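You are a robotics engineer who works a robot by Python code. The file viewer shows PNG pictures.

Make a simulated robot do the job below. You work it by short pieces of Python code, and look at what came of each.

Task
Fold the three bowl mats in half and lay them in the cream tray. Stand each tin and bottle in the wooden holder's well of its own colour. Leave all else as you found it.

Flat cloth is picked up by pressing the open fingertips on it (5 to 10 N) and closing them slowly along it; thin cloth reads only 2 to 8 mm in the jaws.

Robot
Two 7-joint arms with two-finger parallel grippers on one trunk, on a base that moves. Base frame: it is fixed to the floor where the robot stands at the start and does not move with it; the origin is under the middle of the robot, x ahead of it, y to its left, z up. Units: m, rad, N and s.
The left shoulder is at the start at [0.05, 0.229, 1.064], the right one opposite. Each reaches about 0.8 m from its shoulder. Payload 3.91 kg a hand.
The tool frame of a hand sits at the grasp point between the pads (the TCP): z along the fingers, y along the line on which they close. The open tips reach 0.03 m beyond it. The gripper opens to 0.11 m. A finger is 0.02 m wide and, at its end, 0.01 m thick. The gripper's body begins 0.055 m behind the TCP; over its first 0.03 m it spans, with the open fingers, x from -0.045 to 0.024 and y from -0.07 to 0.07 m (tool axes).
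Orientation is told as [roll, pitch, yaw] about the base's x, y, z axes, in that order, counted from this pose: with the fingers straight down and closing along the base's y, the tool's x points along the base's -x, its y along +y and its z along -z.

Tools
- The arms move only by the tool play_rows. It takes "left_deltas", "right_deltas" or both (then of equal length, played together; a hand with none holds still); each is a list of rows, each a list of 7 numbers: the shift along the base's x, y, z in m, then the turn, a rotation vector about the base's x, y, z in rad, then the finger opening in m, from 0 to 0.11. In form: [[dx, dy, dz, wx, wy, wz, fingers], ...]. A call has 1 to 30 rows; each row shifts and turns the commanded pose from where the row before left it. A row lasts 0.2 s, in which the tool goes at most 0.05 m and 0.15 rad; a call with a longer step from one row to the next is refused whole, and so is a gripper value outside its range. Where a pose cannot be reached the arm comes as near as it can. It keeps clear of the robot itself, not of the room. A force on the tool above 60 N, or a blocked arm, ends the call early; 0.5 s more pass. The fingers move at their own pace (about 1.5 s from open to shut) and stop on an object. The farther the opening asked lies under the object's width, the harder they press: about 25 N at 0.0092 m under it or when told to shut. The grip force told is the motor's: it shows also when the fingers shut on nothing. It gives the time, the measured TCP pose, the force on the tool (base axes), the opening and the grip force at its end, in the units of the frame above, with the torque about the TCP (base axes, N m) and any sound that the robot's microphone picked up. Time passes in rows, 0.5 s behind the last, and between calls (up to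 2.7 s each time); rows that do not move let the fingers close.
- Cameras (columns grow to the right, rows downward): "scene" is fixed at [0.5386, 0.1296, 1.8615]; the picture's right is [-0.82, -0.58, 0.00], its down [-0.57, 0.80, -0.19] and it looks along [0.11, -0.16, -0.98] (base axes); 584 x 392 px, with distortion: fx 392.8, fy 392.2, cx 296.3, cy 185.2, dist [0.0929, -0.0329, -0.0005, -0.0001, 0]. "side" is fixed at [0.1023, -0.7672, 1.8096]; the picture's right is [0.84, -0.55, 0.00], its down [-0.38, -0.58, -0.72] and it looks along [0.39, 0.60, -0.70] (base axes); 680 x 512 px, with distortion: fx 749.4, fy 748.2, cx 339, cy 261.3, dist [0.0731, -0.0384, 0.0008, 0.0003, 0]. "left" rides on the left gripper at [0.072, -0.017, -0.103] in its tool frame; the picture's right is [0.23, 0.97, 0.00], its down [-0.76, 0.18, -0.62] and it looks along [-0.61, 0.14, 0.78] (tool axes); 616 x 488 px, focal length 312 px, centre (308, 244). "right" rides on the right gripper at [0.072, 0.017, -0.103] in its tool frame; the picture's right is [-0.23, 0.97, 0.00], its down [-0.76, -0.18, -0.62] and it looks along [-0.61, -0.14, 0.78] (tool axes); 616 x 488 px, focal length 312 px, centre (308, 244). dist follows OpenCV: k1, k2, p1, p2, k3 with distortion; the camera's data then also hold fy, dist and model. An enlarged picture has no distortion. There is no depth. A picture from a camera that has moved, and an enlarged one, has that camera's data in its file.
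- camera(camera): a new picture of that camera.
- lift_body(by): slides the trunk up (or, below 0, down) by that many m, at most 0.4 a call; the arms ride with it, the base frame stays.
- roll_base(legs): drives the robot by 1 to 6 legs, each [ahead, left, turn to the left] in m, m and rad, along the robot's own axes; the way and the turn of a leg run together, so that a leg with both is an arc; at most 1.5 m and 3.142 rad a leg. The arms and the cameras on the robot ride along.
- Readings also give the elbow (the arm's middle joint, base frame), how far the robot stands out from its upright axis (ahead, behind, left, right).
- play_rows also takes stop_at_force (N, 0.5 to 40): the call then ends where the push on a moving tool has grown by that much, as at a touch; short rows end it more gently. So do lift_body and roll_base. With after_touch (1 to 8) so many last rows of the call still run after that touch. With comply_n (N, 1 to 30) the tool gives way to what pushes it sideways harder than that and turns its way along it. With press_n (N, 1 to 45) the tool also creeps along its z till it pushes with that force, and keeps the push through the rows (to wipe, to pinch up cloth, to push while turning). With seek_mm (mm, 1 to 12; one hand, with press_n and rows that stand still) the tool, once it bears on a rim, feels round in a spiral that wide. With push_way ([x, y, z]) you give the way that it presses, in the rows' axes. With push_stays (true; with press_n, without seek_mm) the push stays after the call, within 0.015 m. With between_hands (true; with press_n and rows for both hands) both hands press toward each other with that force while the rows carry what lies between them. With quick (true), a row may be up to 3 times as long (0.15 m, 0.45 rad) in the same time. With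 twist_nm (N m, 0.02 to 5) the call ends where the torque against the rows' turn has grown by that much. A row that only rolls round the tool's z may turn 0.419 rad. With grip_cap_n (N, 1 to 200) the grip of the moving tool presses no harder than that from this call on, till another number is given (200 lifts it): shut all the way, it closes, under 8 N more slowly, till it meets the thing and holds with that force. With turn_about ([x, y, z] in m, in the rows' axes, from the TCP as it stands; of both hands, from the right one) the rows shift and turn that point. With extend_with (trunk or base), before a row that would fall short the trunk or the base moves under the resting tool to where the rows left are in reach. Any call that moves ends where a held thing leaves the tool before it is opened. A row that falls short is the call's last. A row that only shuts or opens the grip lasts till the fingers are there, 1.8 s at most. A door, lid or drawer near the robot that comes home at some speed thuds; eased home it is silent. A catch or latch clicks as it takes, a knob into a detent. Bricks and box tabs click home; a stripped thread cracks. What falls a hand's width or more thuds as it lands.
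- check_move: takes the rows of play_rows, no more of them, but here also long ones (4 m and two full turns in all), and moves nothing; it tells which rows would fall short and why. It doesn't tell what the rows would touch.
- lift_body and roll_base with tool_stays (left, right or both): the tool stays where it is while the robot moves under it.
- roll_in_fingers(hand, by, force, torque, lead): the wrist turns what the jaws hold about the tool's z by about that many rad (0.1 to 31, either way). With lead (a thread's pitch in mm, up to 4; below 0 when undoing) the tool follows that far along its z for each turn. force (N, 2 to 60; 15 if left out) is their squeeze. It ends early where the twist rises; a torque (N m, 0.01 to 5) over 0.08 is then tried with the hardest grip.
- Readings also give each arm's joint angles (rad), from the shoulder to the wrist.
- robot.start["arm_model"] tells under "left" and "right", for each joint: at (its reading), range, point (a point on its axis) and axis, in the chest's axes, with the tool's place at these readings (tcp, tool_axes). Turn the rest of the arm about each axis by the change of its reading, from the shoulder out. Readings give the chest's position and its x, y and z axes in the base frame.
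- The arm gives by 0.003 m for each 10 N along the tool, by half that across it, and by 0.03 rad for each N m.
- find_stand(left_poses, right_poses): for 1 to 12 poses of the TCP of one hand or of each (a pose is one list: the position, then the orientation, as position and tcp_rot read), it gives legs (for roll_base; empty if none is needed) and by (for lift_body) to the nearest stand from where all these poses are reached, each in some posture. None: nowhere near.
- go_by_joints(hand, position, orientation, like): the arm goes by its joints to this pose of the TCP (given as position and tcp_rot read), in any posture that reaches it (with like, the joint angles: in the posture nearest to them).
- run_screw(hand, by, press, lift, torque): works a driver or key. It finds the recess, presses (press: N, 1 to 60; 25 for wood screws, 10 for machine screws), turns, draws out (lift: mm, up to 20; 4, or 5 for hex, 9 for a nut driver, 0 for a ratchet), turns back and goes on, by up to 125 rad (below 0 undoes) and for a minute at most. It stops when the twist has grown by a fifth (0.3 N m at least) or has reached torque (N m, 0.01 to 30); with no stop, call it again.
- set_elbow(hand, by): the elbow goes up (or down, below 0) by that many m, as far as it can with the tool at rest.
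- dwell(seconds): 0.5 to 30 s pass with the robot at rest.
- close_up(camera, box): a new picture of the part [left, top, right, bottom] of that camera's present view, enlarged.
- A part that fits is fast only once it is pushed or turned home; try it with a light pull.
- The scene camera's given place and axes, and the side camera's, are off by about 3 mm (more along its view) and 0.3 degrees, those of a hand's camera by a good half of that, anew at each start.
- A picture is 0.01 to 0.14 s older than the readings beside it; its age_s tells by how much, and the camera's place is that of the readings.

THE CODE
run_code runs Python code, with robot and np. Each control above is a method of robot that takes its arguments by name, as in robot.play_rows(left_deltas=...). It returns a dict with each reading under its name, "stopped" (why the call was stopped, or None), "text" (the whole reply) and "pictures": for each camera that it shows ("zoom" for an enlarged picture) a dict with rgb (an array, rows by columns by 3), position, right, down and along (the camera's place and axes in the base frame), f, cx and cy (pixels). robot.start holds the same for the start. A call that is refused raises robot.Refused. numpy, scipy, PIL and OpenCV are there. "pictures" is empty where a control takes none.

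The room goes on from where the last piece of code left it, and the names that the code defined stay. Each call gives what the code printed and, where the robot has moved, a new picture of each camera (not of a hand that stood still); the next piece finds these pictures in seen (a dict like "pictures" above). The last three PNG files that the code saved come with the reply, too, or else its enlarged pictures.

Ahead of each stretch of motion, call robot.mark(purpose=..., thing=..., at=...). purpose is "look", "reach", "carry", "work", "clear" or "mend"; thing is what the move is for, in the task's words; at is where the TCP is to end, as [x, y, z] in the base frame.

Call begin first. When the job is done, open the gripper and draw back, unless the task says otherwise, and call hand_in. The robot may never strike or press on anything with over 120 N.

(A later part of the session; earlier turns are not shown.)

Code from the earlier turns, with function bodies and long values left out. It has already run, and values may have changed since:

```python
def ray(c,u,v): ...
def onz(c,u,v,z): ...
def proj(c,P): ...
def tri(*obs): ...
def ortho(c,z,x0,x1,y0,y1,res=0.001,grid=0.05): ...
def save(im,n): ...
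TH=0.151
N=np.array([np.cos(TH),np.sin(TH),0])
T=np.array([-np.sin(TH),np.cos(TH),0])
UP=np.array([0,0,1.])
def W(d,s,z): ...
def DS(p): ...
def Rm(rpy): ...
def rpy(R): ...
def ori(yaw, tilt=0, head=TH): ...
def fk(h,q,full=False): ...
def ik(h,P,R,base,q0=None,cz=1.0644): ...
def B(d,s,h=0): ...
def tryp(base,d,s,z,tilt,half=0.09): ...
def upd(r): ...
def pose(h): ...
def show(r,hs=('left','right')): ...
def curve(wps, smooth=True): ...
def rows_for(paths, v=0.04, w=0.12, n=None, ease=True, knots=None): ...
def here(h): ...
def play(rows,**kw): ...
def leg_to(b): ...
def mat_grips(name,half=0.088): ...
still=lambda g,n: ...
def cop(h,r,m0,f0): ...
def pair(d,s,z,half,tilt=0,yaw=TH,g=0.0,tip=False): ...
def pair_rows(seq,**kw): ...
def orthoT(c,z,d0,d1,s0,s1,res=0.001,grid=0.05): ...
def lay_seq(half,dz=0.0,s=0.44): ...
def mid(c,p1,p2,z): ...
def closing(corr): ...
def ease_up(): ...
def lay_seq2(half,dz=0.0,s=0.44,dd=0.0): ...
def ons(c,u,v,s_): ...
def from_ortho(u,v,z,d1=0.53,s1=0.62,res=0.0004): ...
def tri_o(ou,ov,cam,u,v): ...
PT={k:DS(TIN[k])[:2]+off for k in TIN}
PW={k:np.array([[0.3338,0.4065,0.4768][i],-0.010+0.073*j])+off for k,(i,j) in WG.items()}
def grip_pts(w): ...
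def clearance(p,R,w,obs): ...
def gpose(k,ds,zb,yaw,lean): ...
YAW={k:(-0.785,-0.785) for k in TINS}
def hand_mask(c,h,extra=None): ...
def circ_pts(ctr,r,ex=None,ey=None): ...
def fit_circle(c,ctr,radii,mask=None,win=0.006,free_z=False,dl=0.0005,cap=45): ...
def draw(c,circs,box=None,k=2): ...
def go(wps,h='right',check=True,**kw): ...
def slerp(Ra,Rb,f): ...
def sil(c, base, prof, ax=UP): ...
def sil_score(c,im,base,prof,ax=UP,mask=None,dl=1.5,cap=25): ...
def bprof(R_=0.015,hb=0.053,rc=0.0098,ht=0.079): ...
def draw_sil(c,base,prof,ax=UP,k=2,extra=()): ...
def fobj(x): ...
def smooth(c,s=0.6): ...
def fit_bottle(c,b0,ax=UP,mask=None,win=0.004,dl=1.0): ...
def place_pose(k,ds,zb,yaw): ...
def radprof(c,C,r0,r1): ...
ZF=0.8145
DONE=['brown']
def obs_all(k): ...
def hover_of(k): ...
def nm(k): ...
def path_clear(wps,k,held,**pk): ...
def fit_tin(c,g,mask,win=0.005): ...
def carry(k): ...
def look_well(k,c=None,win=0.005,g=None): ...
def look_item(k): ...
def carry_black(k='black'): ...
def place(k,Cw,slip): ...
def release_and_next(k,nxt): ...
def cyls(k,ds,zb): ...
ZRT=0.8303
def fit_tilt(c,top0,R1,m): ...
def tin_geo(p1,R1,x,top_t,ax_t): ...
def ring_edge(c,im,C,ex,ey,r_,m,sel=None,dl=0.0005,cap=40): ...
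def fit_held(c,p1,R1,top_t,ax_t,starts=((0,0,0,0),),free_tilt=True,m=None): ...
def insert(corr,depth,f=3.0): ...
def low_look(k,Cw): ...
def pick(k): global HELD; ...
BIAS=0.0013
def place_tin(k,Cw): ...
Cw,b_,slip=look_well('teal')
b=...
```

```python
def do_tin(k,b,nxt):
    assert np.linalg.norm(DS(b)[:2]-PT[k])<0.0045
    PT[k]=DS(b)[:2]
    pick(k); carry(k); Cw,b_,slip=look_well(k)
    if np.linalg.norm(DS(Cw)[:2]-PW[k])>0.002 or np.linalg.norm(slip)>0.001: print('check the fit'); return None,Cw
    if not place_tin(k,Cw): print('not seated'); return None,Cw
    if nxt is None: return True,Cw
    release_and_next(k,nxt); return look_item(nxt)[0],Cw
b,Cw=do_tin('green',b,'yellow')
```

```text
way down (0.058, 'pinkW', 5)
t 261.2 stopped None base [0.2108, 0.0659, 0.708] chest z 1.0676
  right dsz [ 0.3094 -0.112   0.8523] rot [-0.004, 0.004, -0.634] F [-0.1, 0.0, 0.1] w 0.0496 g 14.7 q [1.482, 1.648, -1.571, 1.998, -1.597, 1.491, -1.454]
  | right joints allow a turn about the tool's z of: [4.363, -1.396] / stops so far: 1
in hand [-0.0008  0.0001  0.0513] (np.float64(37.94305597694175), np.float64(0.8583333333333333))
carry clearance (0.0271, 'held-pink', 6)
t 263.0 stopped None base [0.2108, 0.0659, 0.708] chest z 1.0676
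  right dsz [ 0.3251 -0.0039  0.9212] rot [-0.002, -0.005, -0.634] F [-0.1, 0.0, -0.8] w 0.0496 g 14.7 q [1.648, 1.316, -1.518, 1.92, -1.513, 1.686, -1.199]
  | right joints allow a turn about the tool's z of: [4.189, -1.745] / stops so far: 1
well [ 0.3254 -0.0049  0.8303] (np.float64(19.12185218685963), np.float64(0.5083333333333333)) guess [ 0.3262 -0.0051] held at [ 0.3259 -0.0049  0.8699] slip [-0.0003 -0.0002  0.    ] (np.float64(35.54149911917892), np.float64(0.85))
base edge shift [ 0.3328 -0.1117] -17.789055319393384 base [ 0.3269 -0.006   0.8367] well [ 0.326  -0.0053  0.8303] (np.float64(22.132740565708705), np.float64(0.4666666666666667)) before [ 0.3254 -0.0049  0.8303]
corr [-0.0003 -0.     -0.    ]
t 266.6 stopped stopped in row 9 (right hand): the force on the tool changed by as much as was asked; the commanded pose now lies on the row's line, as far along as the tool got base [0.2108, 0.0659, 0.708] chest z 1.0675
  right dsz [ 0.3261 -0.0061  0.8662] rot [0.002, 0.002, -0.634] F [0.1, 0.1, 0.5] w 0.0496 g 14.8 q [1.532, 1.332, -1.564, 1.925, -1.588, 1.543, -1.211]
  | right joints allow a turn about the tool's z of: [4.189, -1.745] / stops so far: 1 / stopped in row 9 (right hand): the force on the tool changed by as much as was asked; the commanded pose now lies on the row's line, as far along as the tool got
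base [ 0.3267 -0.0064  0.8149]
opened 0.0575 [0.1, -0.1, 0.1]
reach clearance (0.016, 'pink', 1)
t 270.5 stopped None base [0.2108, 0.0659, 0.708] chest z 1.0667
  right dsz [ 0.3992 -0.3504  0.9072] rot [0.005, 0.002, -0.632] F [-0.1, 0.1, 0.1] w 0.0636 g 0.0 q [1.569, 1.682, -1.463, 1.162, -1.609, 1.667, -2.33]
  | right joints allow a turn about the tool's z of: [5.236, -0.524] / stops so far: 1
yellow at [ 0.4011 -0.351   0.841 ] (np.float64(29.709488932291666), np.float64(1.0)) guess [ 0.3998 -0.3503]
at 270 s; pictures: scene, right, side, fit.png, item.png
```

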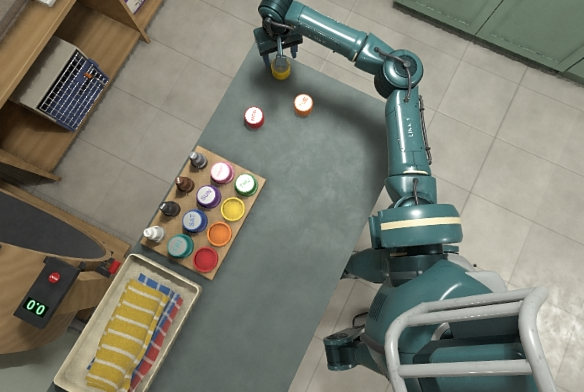

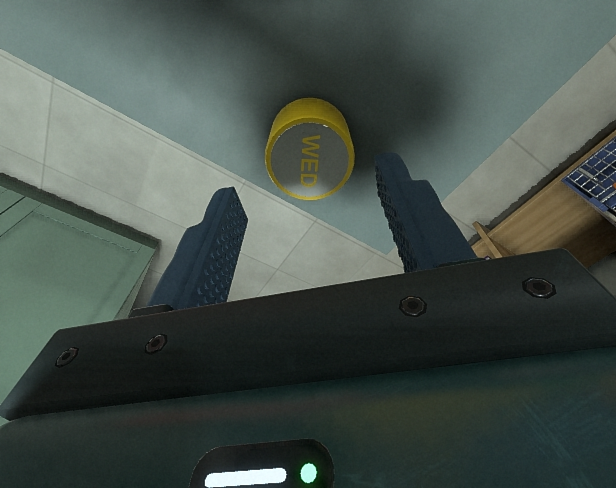

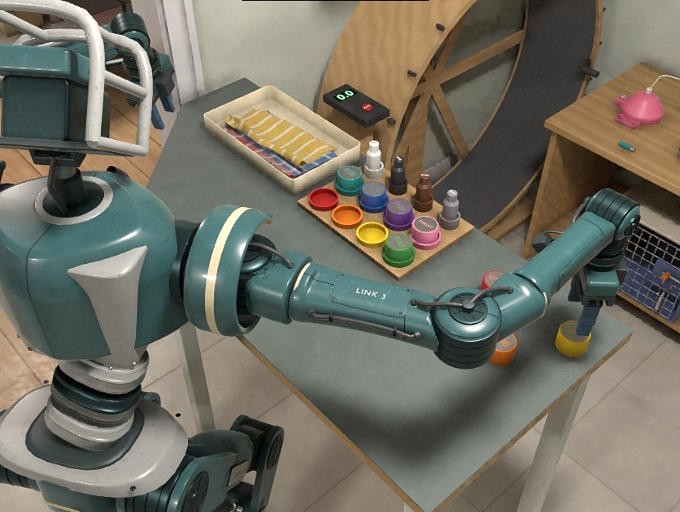

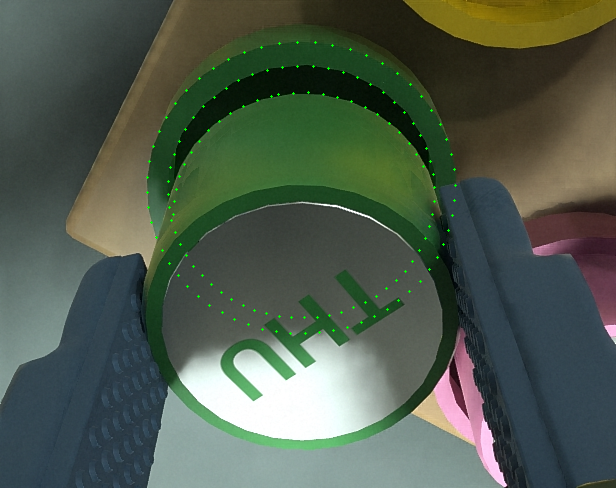

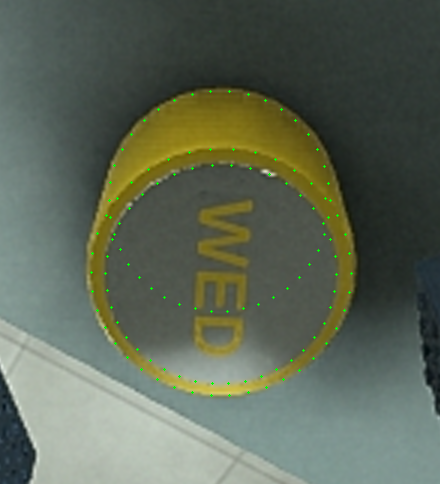

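```python
b,Cw=do_tin('yellow',b,'orange')
```

```text
way down (0.0905, 'orange', 3)
t 272.8 stopped None base [0.2108, 0.0659, 0.708] chest z 1.0667
  right dsz [ 0.4015 -0.3506  0.8519] rot [-0.005, 0.002, -0.634] F [0.3, 0.1, 0.2] w 0.0501 g 10.8 q [1.471, 1.672, -1.574, 1.147, -1.52, 1.487, -2.332]
  | right joints allow a turn about the tool's z of: [5.236, -0.524] / stops so far: 1
in hand [-0.0006 -0.0002  0.0509] (np.float64(28.145744772518384), np.float64(0.85))
carry clearance (0.0223, 'held-green', 14)
t 276.4 stopped None base [0.2108, 0.0659, 0.708] chest z 1.0675
  right dsz [0.3258 0.068  0.9212] rot [0.0, -0.005, -0.635] F [0.0, 0.0, -0.8] w 0.0498 g 14.6 q [1.593, 1.1, -1.459, 1.84, -1.531, 1.696, -1.061]
  | right joints allow a turn about the tool's z of: [4.014, -1.92] / stops so far: 1
well [0.3257 0.0678 0.8303] (np.float64(22.61818807633197), np.float64(0.5083333333333333)) guess [0.3262 0.0677] held at [0.3262 0.0675 0.8703] slip [ 0.0003  0.0001 -0.    ] (np.float64(35.78063846328884), np.float64(0.8583333333333333))
base edge shift [ 0.583 -0.034] -18.279430912990197 base [0.3265 0.0672 0.836 ] well [0.3261 0.0676 0.8303] (np.float64(20.40236656688084), np.float64(0.44583333333333336)) before [0.3257 0.0678 0.8303]
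corr [ 0.0003 -0.0003 -0.    ]
t 280.2 stopped stopped in row 9 (right hand): the force on the tool changed by as much as was asked; the commanded pose now lies on the row's line, as far along as the tool got base [0.2108, 0.0659, 0.708] chest z 1.0672
  right dsz [0.3273 0.0667 0.8657] rot [0.002, -0.005, -0.635] F [0.0, -0.2, -0.4] w 0.0498 g 14.6 q [1.515, 1.11, -1.538, 1.845, -1.604, 1.564, -1.068]
  | right joints allow a turn about the tool's z of: [4.014, -1.92] / stops so far: 1 / stopped in row 9 (right hand): the force on the tool changed by as much as was asked; the commanded pose now lies on the row's line, as far along as the tool got
base [0.3278 0.0661 0.8148]
opened 0.058 [0.2, -0.1, 0.1]
reach clearance (0.014, 'green', 1)
t 283.8 stopped None base [0.2108, 0.0659, 0.708] chest z 1.0654
  right dsz [ 0.2918 -0.2802  0.9076] rot [-0.002, -0.002, -0.634] F [0.2, -0.1, -0.1] w 0.0622 g 0.1 q [1.587, 1.998, -1.478, 1.831, -1.552, 1.677, -1.972]
  | right joints allow a turn about the tool's z of: [4.887, -0.873] / stops so far: 1
orange at [ 0.2936 -0.2808  0.841 ] (np.float64(34.9046630859375), np.float64(1.0)) guess [ 0.2926 -0.28  ]
at 284 s; pictures: scene, right, side, fit.png, item.png
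```

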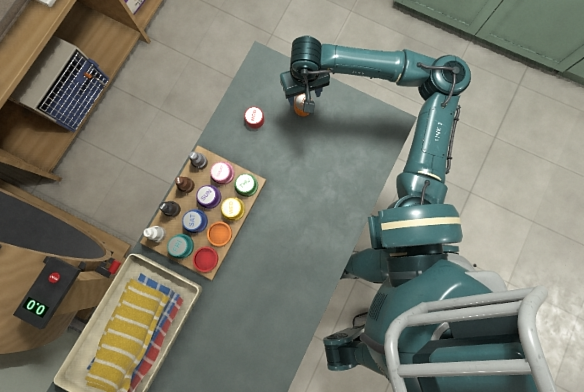

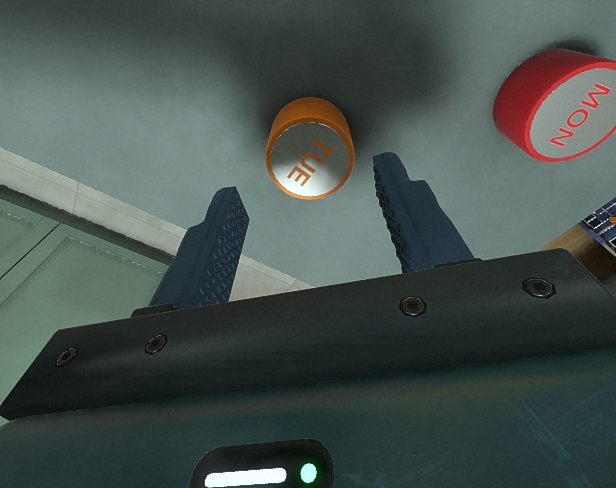

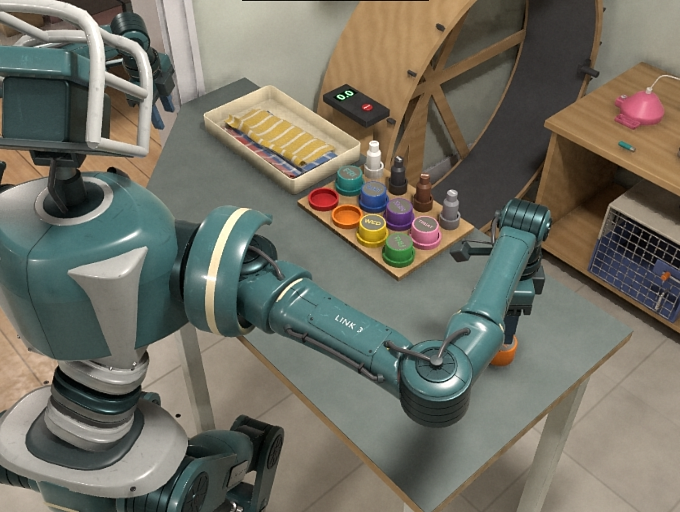

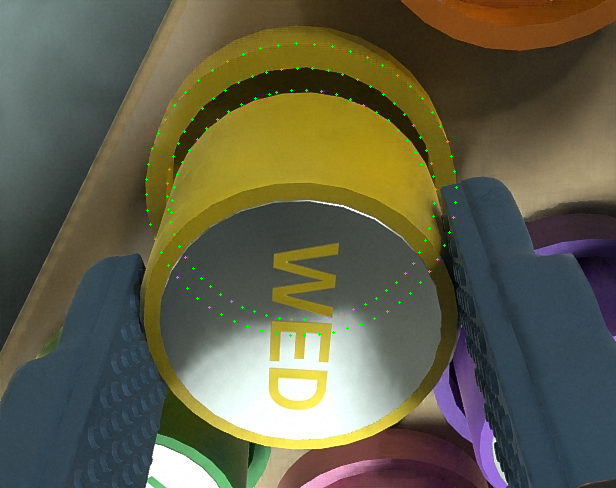

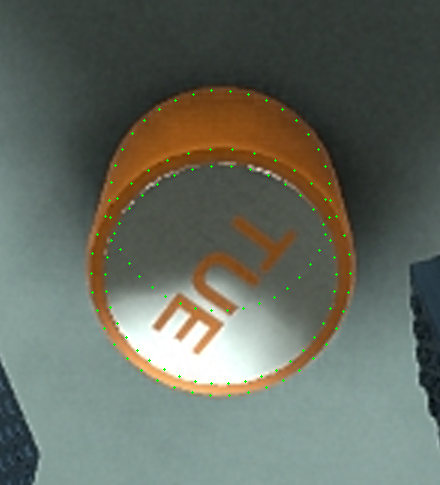

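```python
b,Cw=do_tin('orange',b,'red')
```

```text
way down (0.064, 'red', 5)
t 286.4 stopped None base [0.2108, 0.0659, 0.708] chest z 1.065
  right dsz [ 0.2937 -0.2803  0.8524] rot [-0.004, -0.003, -0.635] F [-0.1, 0.2, 0.1] w 0.0498 g 14.1 q [1.557, 1.997, -1.635, 1.827, -1.59, 1.497, -1.972]
  | right joints allow a turn about the tool's z of: [4.887, -0.873] / stops so far: 1
in hand [-0.001   0.0001  0.0514] (np.float64(35.55221088115986), np.float64(0.8666666666666667))
carry clearance (0.0222, 'held-yellow', 14)
t 290.0 stopped None base [0.2108, 0.0659, 0.708] chest z 1.0665
  right dsz [0.3262 0.1413 0.9214] rot [0.002, 0.002, -0.635] F [0.0, -0.3, -0.5] w 0.0498 g 14.2 q [1.602, 0.876, -1.473, 1.702, -1.534, 1.686, -0.976]
  | right joints allow a turn about the tool's z of: [3.84, -1.92] / stops so far: 1
well [0.3256 0.1408 0.8303] (np.float64(22.422021881351625), np.float64(0.5125)) guess [0.3262 0.1405] held at [0.3265 0.1407 0.87  ] slip [ 0.0002 -0.0004 -0.    ] (np.float64(35.95646237864078), np.float64(0.8583333333333333))
base edge shift [ 0.5598 -0.1302] -18.243272968367034 base [0.3259 0.1395 0.8358] well [0.326  0.1405 0.8303] (np.float64(20.150470484082945), np.float64(0.44583333333333336)) before [0.3256 0.1408 0.8303]
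corr [ 0.0008  0.0003 -0.    ]
t 293.8 stopped stopped in row 9 (right hand): the force on the tool changed by as much as was asked; the commanded pose now lies on the row's line, as far along as the tool got base [0.2108, 0.0659, 0.708] chest z 1.0665
  right dsz [0.3264 0.1402 0.866 ] rot [0.002, 0.004, -0.635] F [0.1, 0.0, 0.0] w 0.0497 g 13.4 q [1.501, 0.887, -1.51, 1.712, -1.613, 1.581, -0.979]
  | right joints allow a turn about the tool's z of: [4.014, -1.92] / stops so far: 1 / stopped in row 9 (right hand): the force on the tool changed by as much as was asked; the commanded pose now lies on the row's line, as far along as the tool got
base [0.3271 0.1398 0.8146]
opened 0.0577 [0.0, -0.1, 0.2]
reach clearance (0.0149, 'yellow', 1)
t 297.5 stopped None base [0.2108, 0.0659, 0.708] chest z 1.0665
  right dsz [ 0.3973 -0.186   0.9073] rot [0.005, -0.004, -0.634] F [0.1, -0.1, 0.2] w 0.0637 g 0.1 q [1.48, 1.571, -1.384, 1.555, -1.574, 1.662, -1.822]
  | right joints allow a turn about the tool's z of: [4.712, -1.047] / stops so far: 1
red at [ 0.3978 -0.1852  0.841 ] (np.float64(37.70030924479167), np.float64(1.0)) guess [ 0.3979 -0.1853]
at 297 s; pictures: scene, right, side, fit.png, item.png
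```

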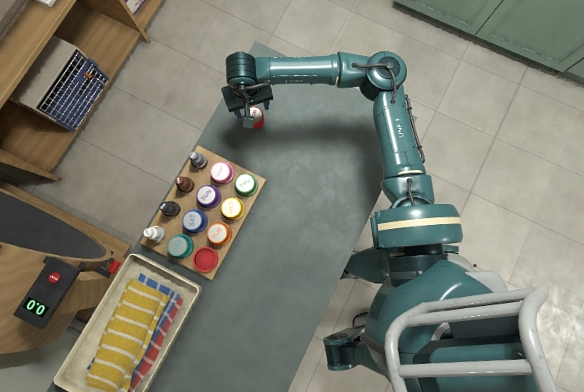

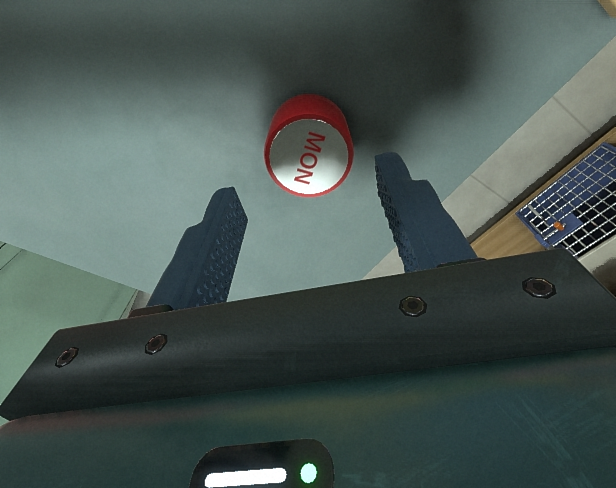

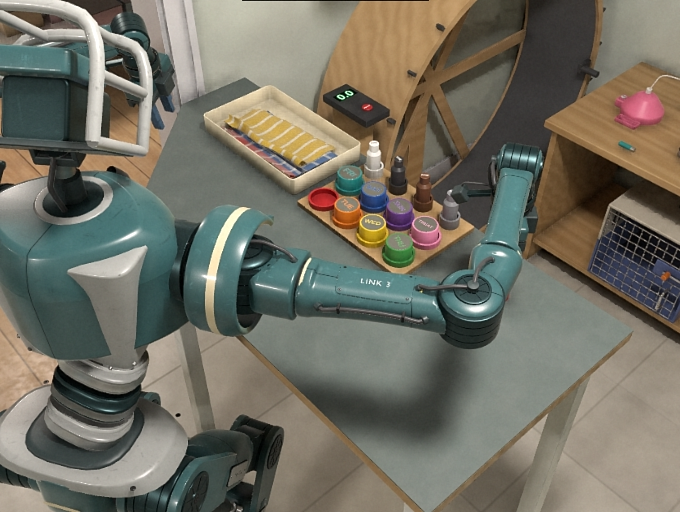

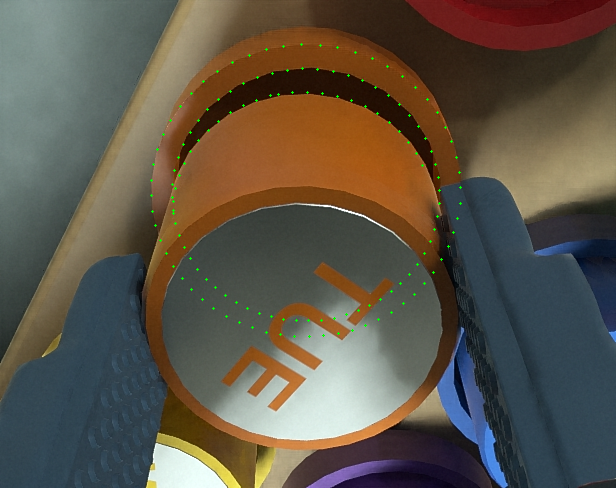

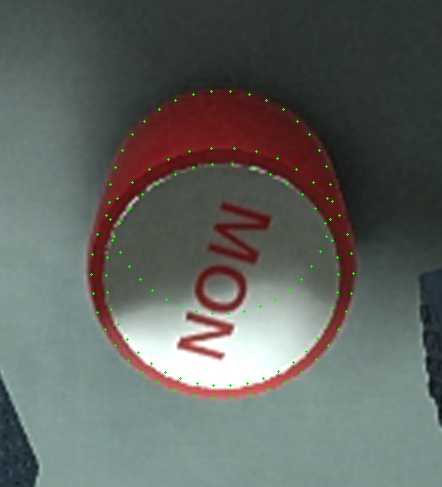

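```python
ok,Cw=do_tin('red',b,None)
if ok:
    p0,R0_=pose('right'); end=W(0.13,0.06,0.99)
    robot.mark(purpose='clear',thing='red tin',at=list(end))
    r=play({'right_deltas':still(0.058,1)}); print(r['right_width'])
    if r['right_width']<0.055: r=play({'right_deltas':still(0.058,1)})
    Re=ori(TH-0.4)
    wps=[(p0+UP*0.025,R0_,0.058),(p0+UP*0.06-N*0.01,R0_,0.058),(p0+UP*0.105-N*0.08-T*0.05,slerp(R0_,Re,0.4),0.085),(end,Re,0.11)]
    print(path_clear(wps,'red',False,v=0.036))
    r=go(wps,v=0.036); show(r)
    za=robot.close_up(camera='side',box=[285,130,485,285])['pictures']['zoom']
    zb=robot.close_up(camera='scene',box=[125,135,285,285])['pictures']['zoom']
    zt=robot.close_up(camera='side',box=[195,75,370,205])['pictures']['zoom']
    save(za['rgb'],'a.png'); save(zb['rgb'],'b.png'); save(zt['rgb'],'c.png')
```

```text
way down (0.1058, 'pink', 5)
t 300.2 stopped None base [0.2108, 0.0659, 0.708] chest z 1.0665
  right dsz [ 0.3984 -0.1848  0.8519] rot [-0.004, 0.0, -0.632] F [0.1, 0.1, 0.3] w 0.0497 g 14.1 q [1.375, 1.562, -1.45, 1.546, -1.573, 1.499, -1.822]
  | right joints allow a turn about the tool's z of: [4.712, -1.047] / stops so far: 1
in hand [-0.0008  0.0001  0.0509] (np.float64(38.0746835561899), np.float64(0.8666666666666667))
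carry clearance (0.0222, 'held-orange', 13)
t 303.7 stopped None base [0.2108, 0.0659, 0.708] chest z 1.0639
  right dsz [0.3256 0.2143 0.9216] rot [-0.006, -0.002, -0.632] F [0.3, -0.3, -0.9] w 0.0496 g 14.4 q [1.607, 0.642, -1.473, 1.501, -1.548, 1.696, -0.944]
  | right joints allow a turn about the tool's z of: [3.84, -1.92] / stops so far: 1
well [0.3261 0.2137 0.8303] (np.float64(21.20058203125), np.float64(0.5208333333333334)) guess [0.3262 0.2133] held at [0.326  0.2132 0.8707] slip [-0.0001 -0.0002  0.    ] (np.float64(38.21655036407767), np.float64(0.8583333333333333))
base edge shift [0.5359 0.0117] -18.23404229856005 base [0.327  0.2131 0.836 ] well [0.3264 0.2134 0.8303] (np.float64(21.1829833984375), np.float64(0.45)) before [0.3261 0.2137 0.8303]
corr [ 0.0003 -0.0005 -0.    ]
t 307.5 stopped stopped in row 9 (right hand): the force on the tool changed by as much as was asked; the commanded pose now lies on the row's line, as far along as the tool got base [0.2108, 0.0659, 0.708] chest z 1.0638
  right dsz [0.3271 0.2123 0.866 ] rot [0.005, 0.003, -0.632] F [0.2, -0.1, -0.1] w 0.0496 g 14.3 q [1.511, 0.661, -1.506, 1.524, -1.62, 1.588, -0.946]
  | right joints allow a turn about the tool's z of: [3.84, -1.92] / stops so far: 1 / stopped in row 9 (right hand): the force on the tool changed by as much as was asked; the commanded pose now lies on the row's line, as far along as the tool got
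base [0.3277 0.2121 0.8151]
0.0575
(0.0152, 'orange', 0)
t 310.8 stopped None base [0.2108, 0.0659, 0.708] chest z 1.063
  left dsz [0.1618 0.5219 0.9656] rot [0.253, -0.003, -0.916] F [-0.1, 0.0, -0.2] w 0.0389 g 0.1 q [1.662, 0.632, -1.424, 1.592, 1.45, -1.611, -0.668]
  right dsz [0.1292 0.06   0.9901] rot [0.005, 0.0, -0.251] F [0.0, -0.1, 0.1] w 0.1081 g 0.1 q [1.74, 1.098, -1.223, 2.435, -1.133, 1.82, -0.78]
  | right joints allow a turn about the tool's z of: [3.84, -2.269] / stops so far: 1
at 311 s; pictures: scene, right, side, a.png, b.png, c.png
```

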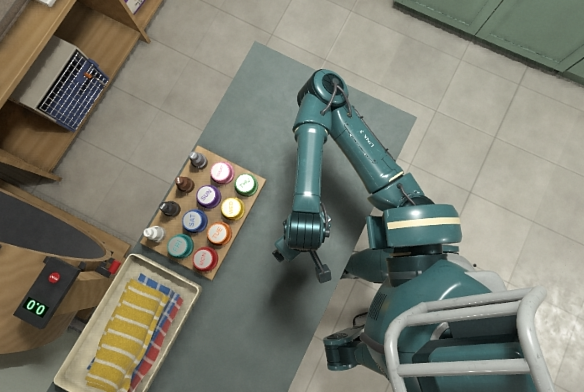

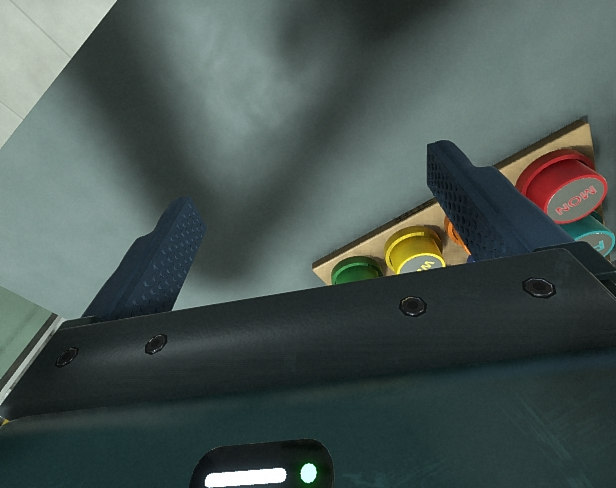

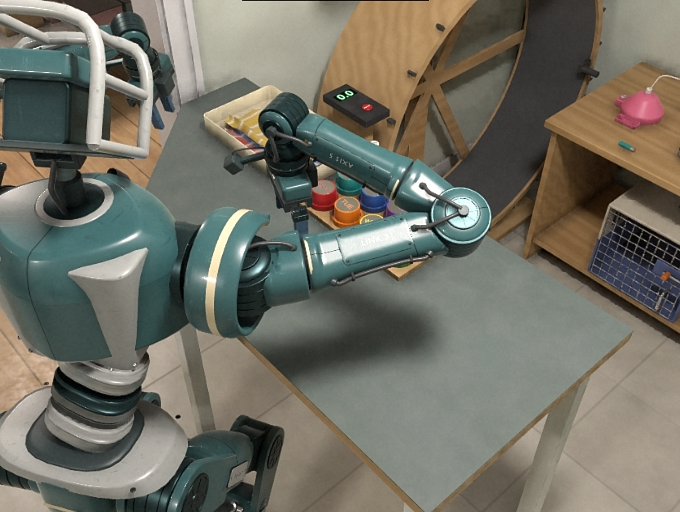

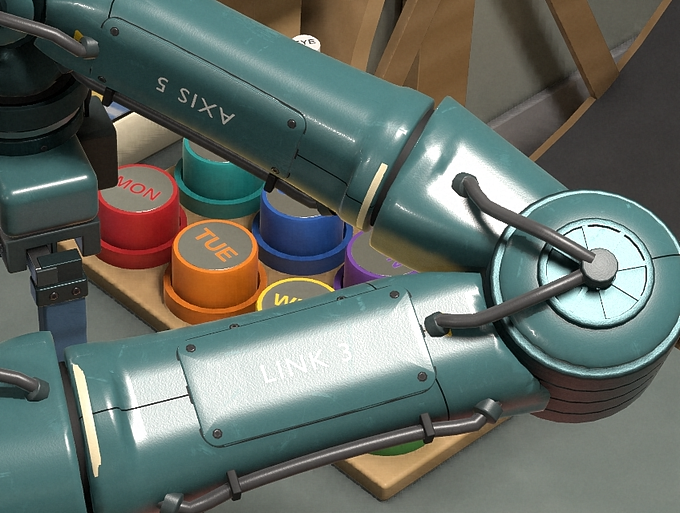

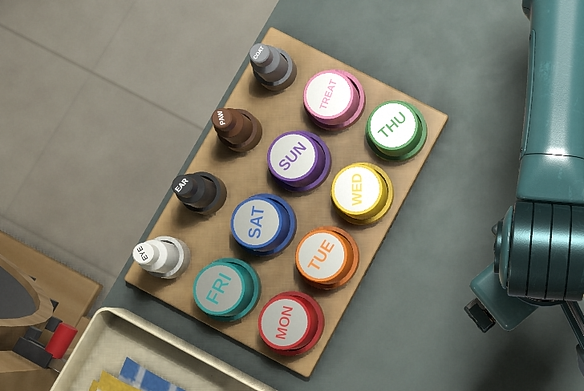

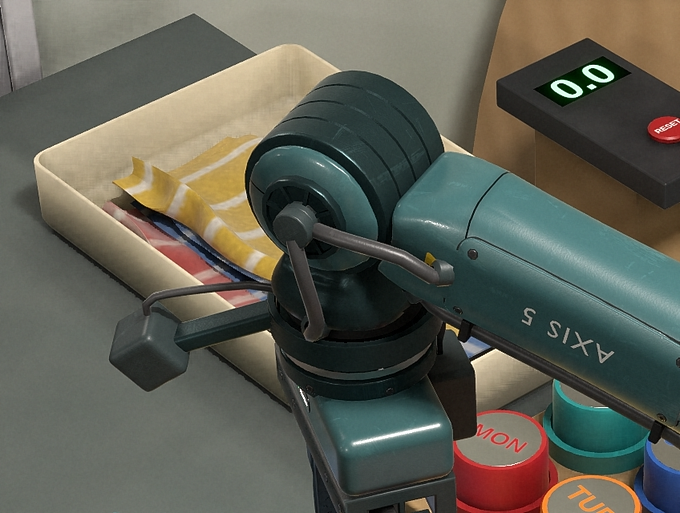

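```python
zl=robot.close_up(camera='left',box=[370,140,520,280])['pictures']['zoom']
zs=robot.close_up(camera='side',box=[205,95,285,160])['pictures']['zoom']
zsc=robot.close_up(camera='scene',box=[50,250,200,392])['pictures']['zoom']
```

```text
at 311 s; pictures: 415_zoom.png, 416_zoom.png, 417_zoom.png
```

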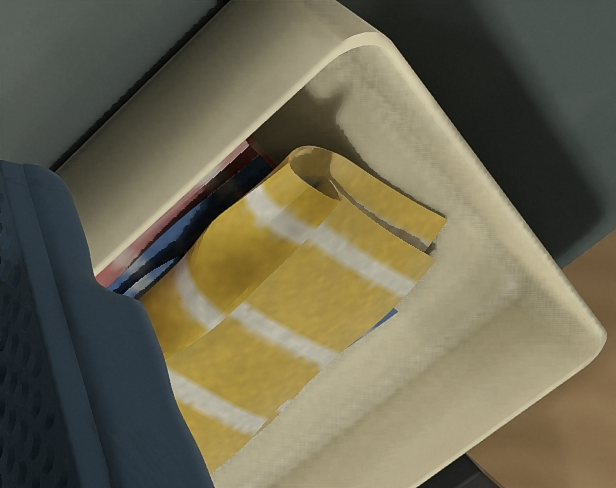

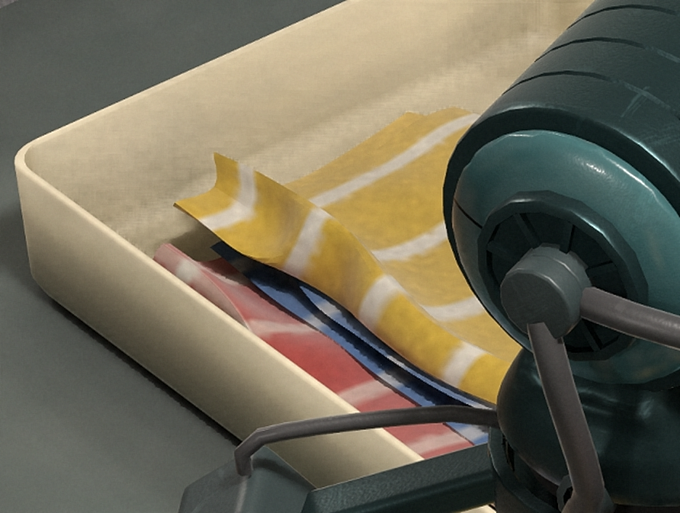

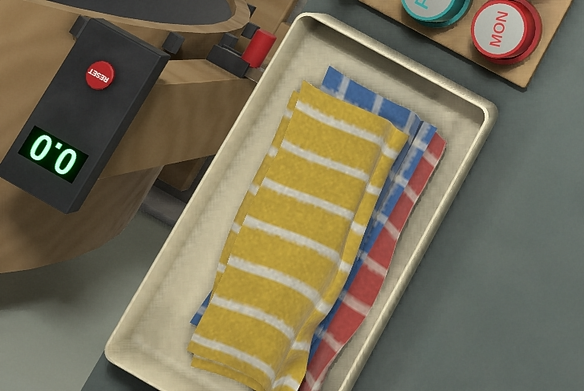

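```python
for n_,a_,b_ in(('crest end',(216,153),(340,199)),('fold end',(174,204),(288,160)),('crest stripe1',(246,170),(315,236)),('crest stripe2',(322,210),(235,311)),('top-left corner',(410,112),(436,259))):
    p_,e=tri((zs,*a_),(zl,*b_)); print(n_,DS(p_),round(e,4))
for n_,a_,b_ in(('crest stripe1',(246,170),(272,372)),('crest stripe2',(322,210),(297,336)),('crest stripe3',(388,277),(319,297)),('top-left corner',(410,112),(188,349))):
    p_,e=tri((zs,*a_),(zsc,*b_)); print('fixed cams',n_,DS(p_),round(e,4))
print('rim',DS(tri((zs,18,157),(zl,372,36))[0]))
```

```text
crest end [0.3637 0.5759 0.8345] 0.0021
fold end [0.3457 0.5734 0.8258] 0.0021
crest stripe1 [0.3662 0.5636 0.8351] 0.0035
crest stripe2 [0.3703 0.532  0.8345] 0.003
top-left corner [0.4409 0.5849 0.8148] 0.0052
fixed cams crest stripe1 [0.3652 0.555  0.8361] 0.0052
fixed cams crest stripe2 [0.3616 0.5164 0.8428] 0.0026
fixed cams crest stripe3 [0.3616 0.4837 0.8365] 0.0038
fixed cams top-left corner [0.4479 0.586  0.806 ] 0.0067
rim [0.3158 0.6069 0.8396]
at 311 s; pictures: none, as the robot has not moved
```

```python
robot.mark(purpose='clear',thing='bowl mats',at=list(pose('left')[0]))
r=play({'left_deltas':still(0.11,1)},grip_cap_n=200); show(r)
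```

```text
t 311.9 stopped None base [0.2108, 0.0659, 0.708] chest z 1.063
  left dsz [0.1619 0.5218 0.9656] rot [0.253, -0.002, -0.916] F [0.0, -0.1, -0.1] w 0.11 g 0.1 q [1.662, 0.632, -1.426, 1.592, 1.449, -1.611, -0.668]
  right dsz [0.1297 0.0597 0.9899] rot [0.004, 0.002, -0.251] F [0.0, -0.1, 0.0] w 0.1081 g 0.1 q [1.74, 1.1, -1.223, 2.433, -1.134, 1.822, -0.782]
  | left joints allow a turn about the tool's z of: [2.269, -3.665] / stops so far: 1
at 312 s; pictures: scene, left, side
```

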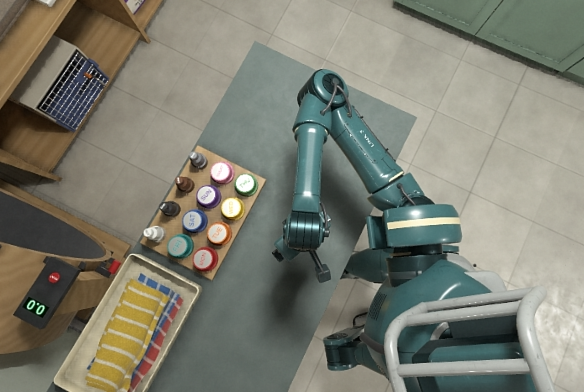

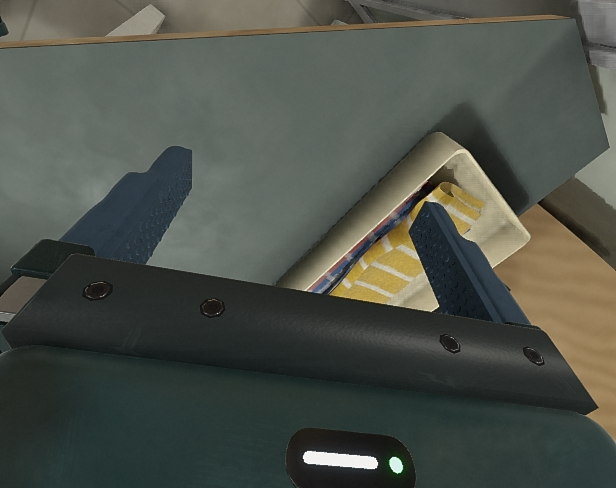

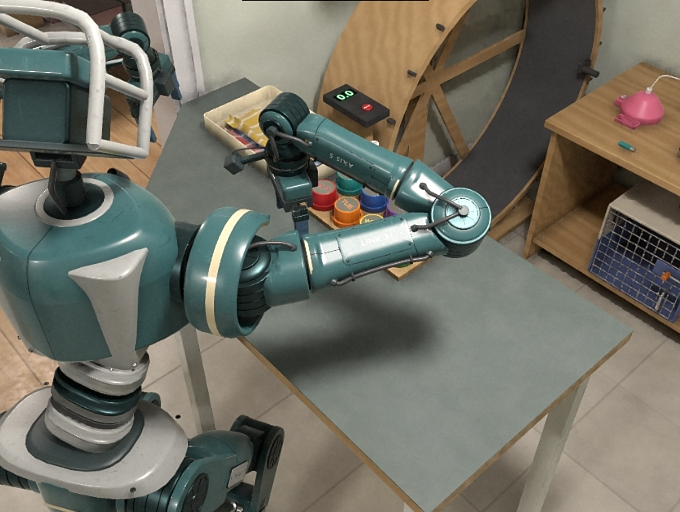

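Request:
hand_in()

```text
Handed in.
```

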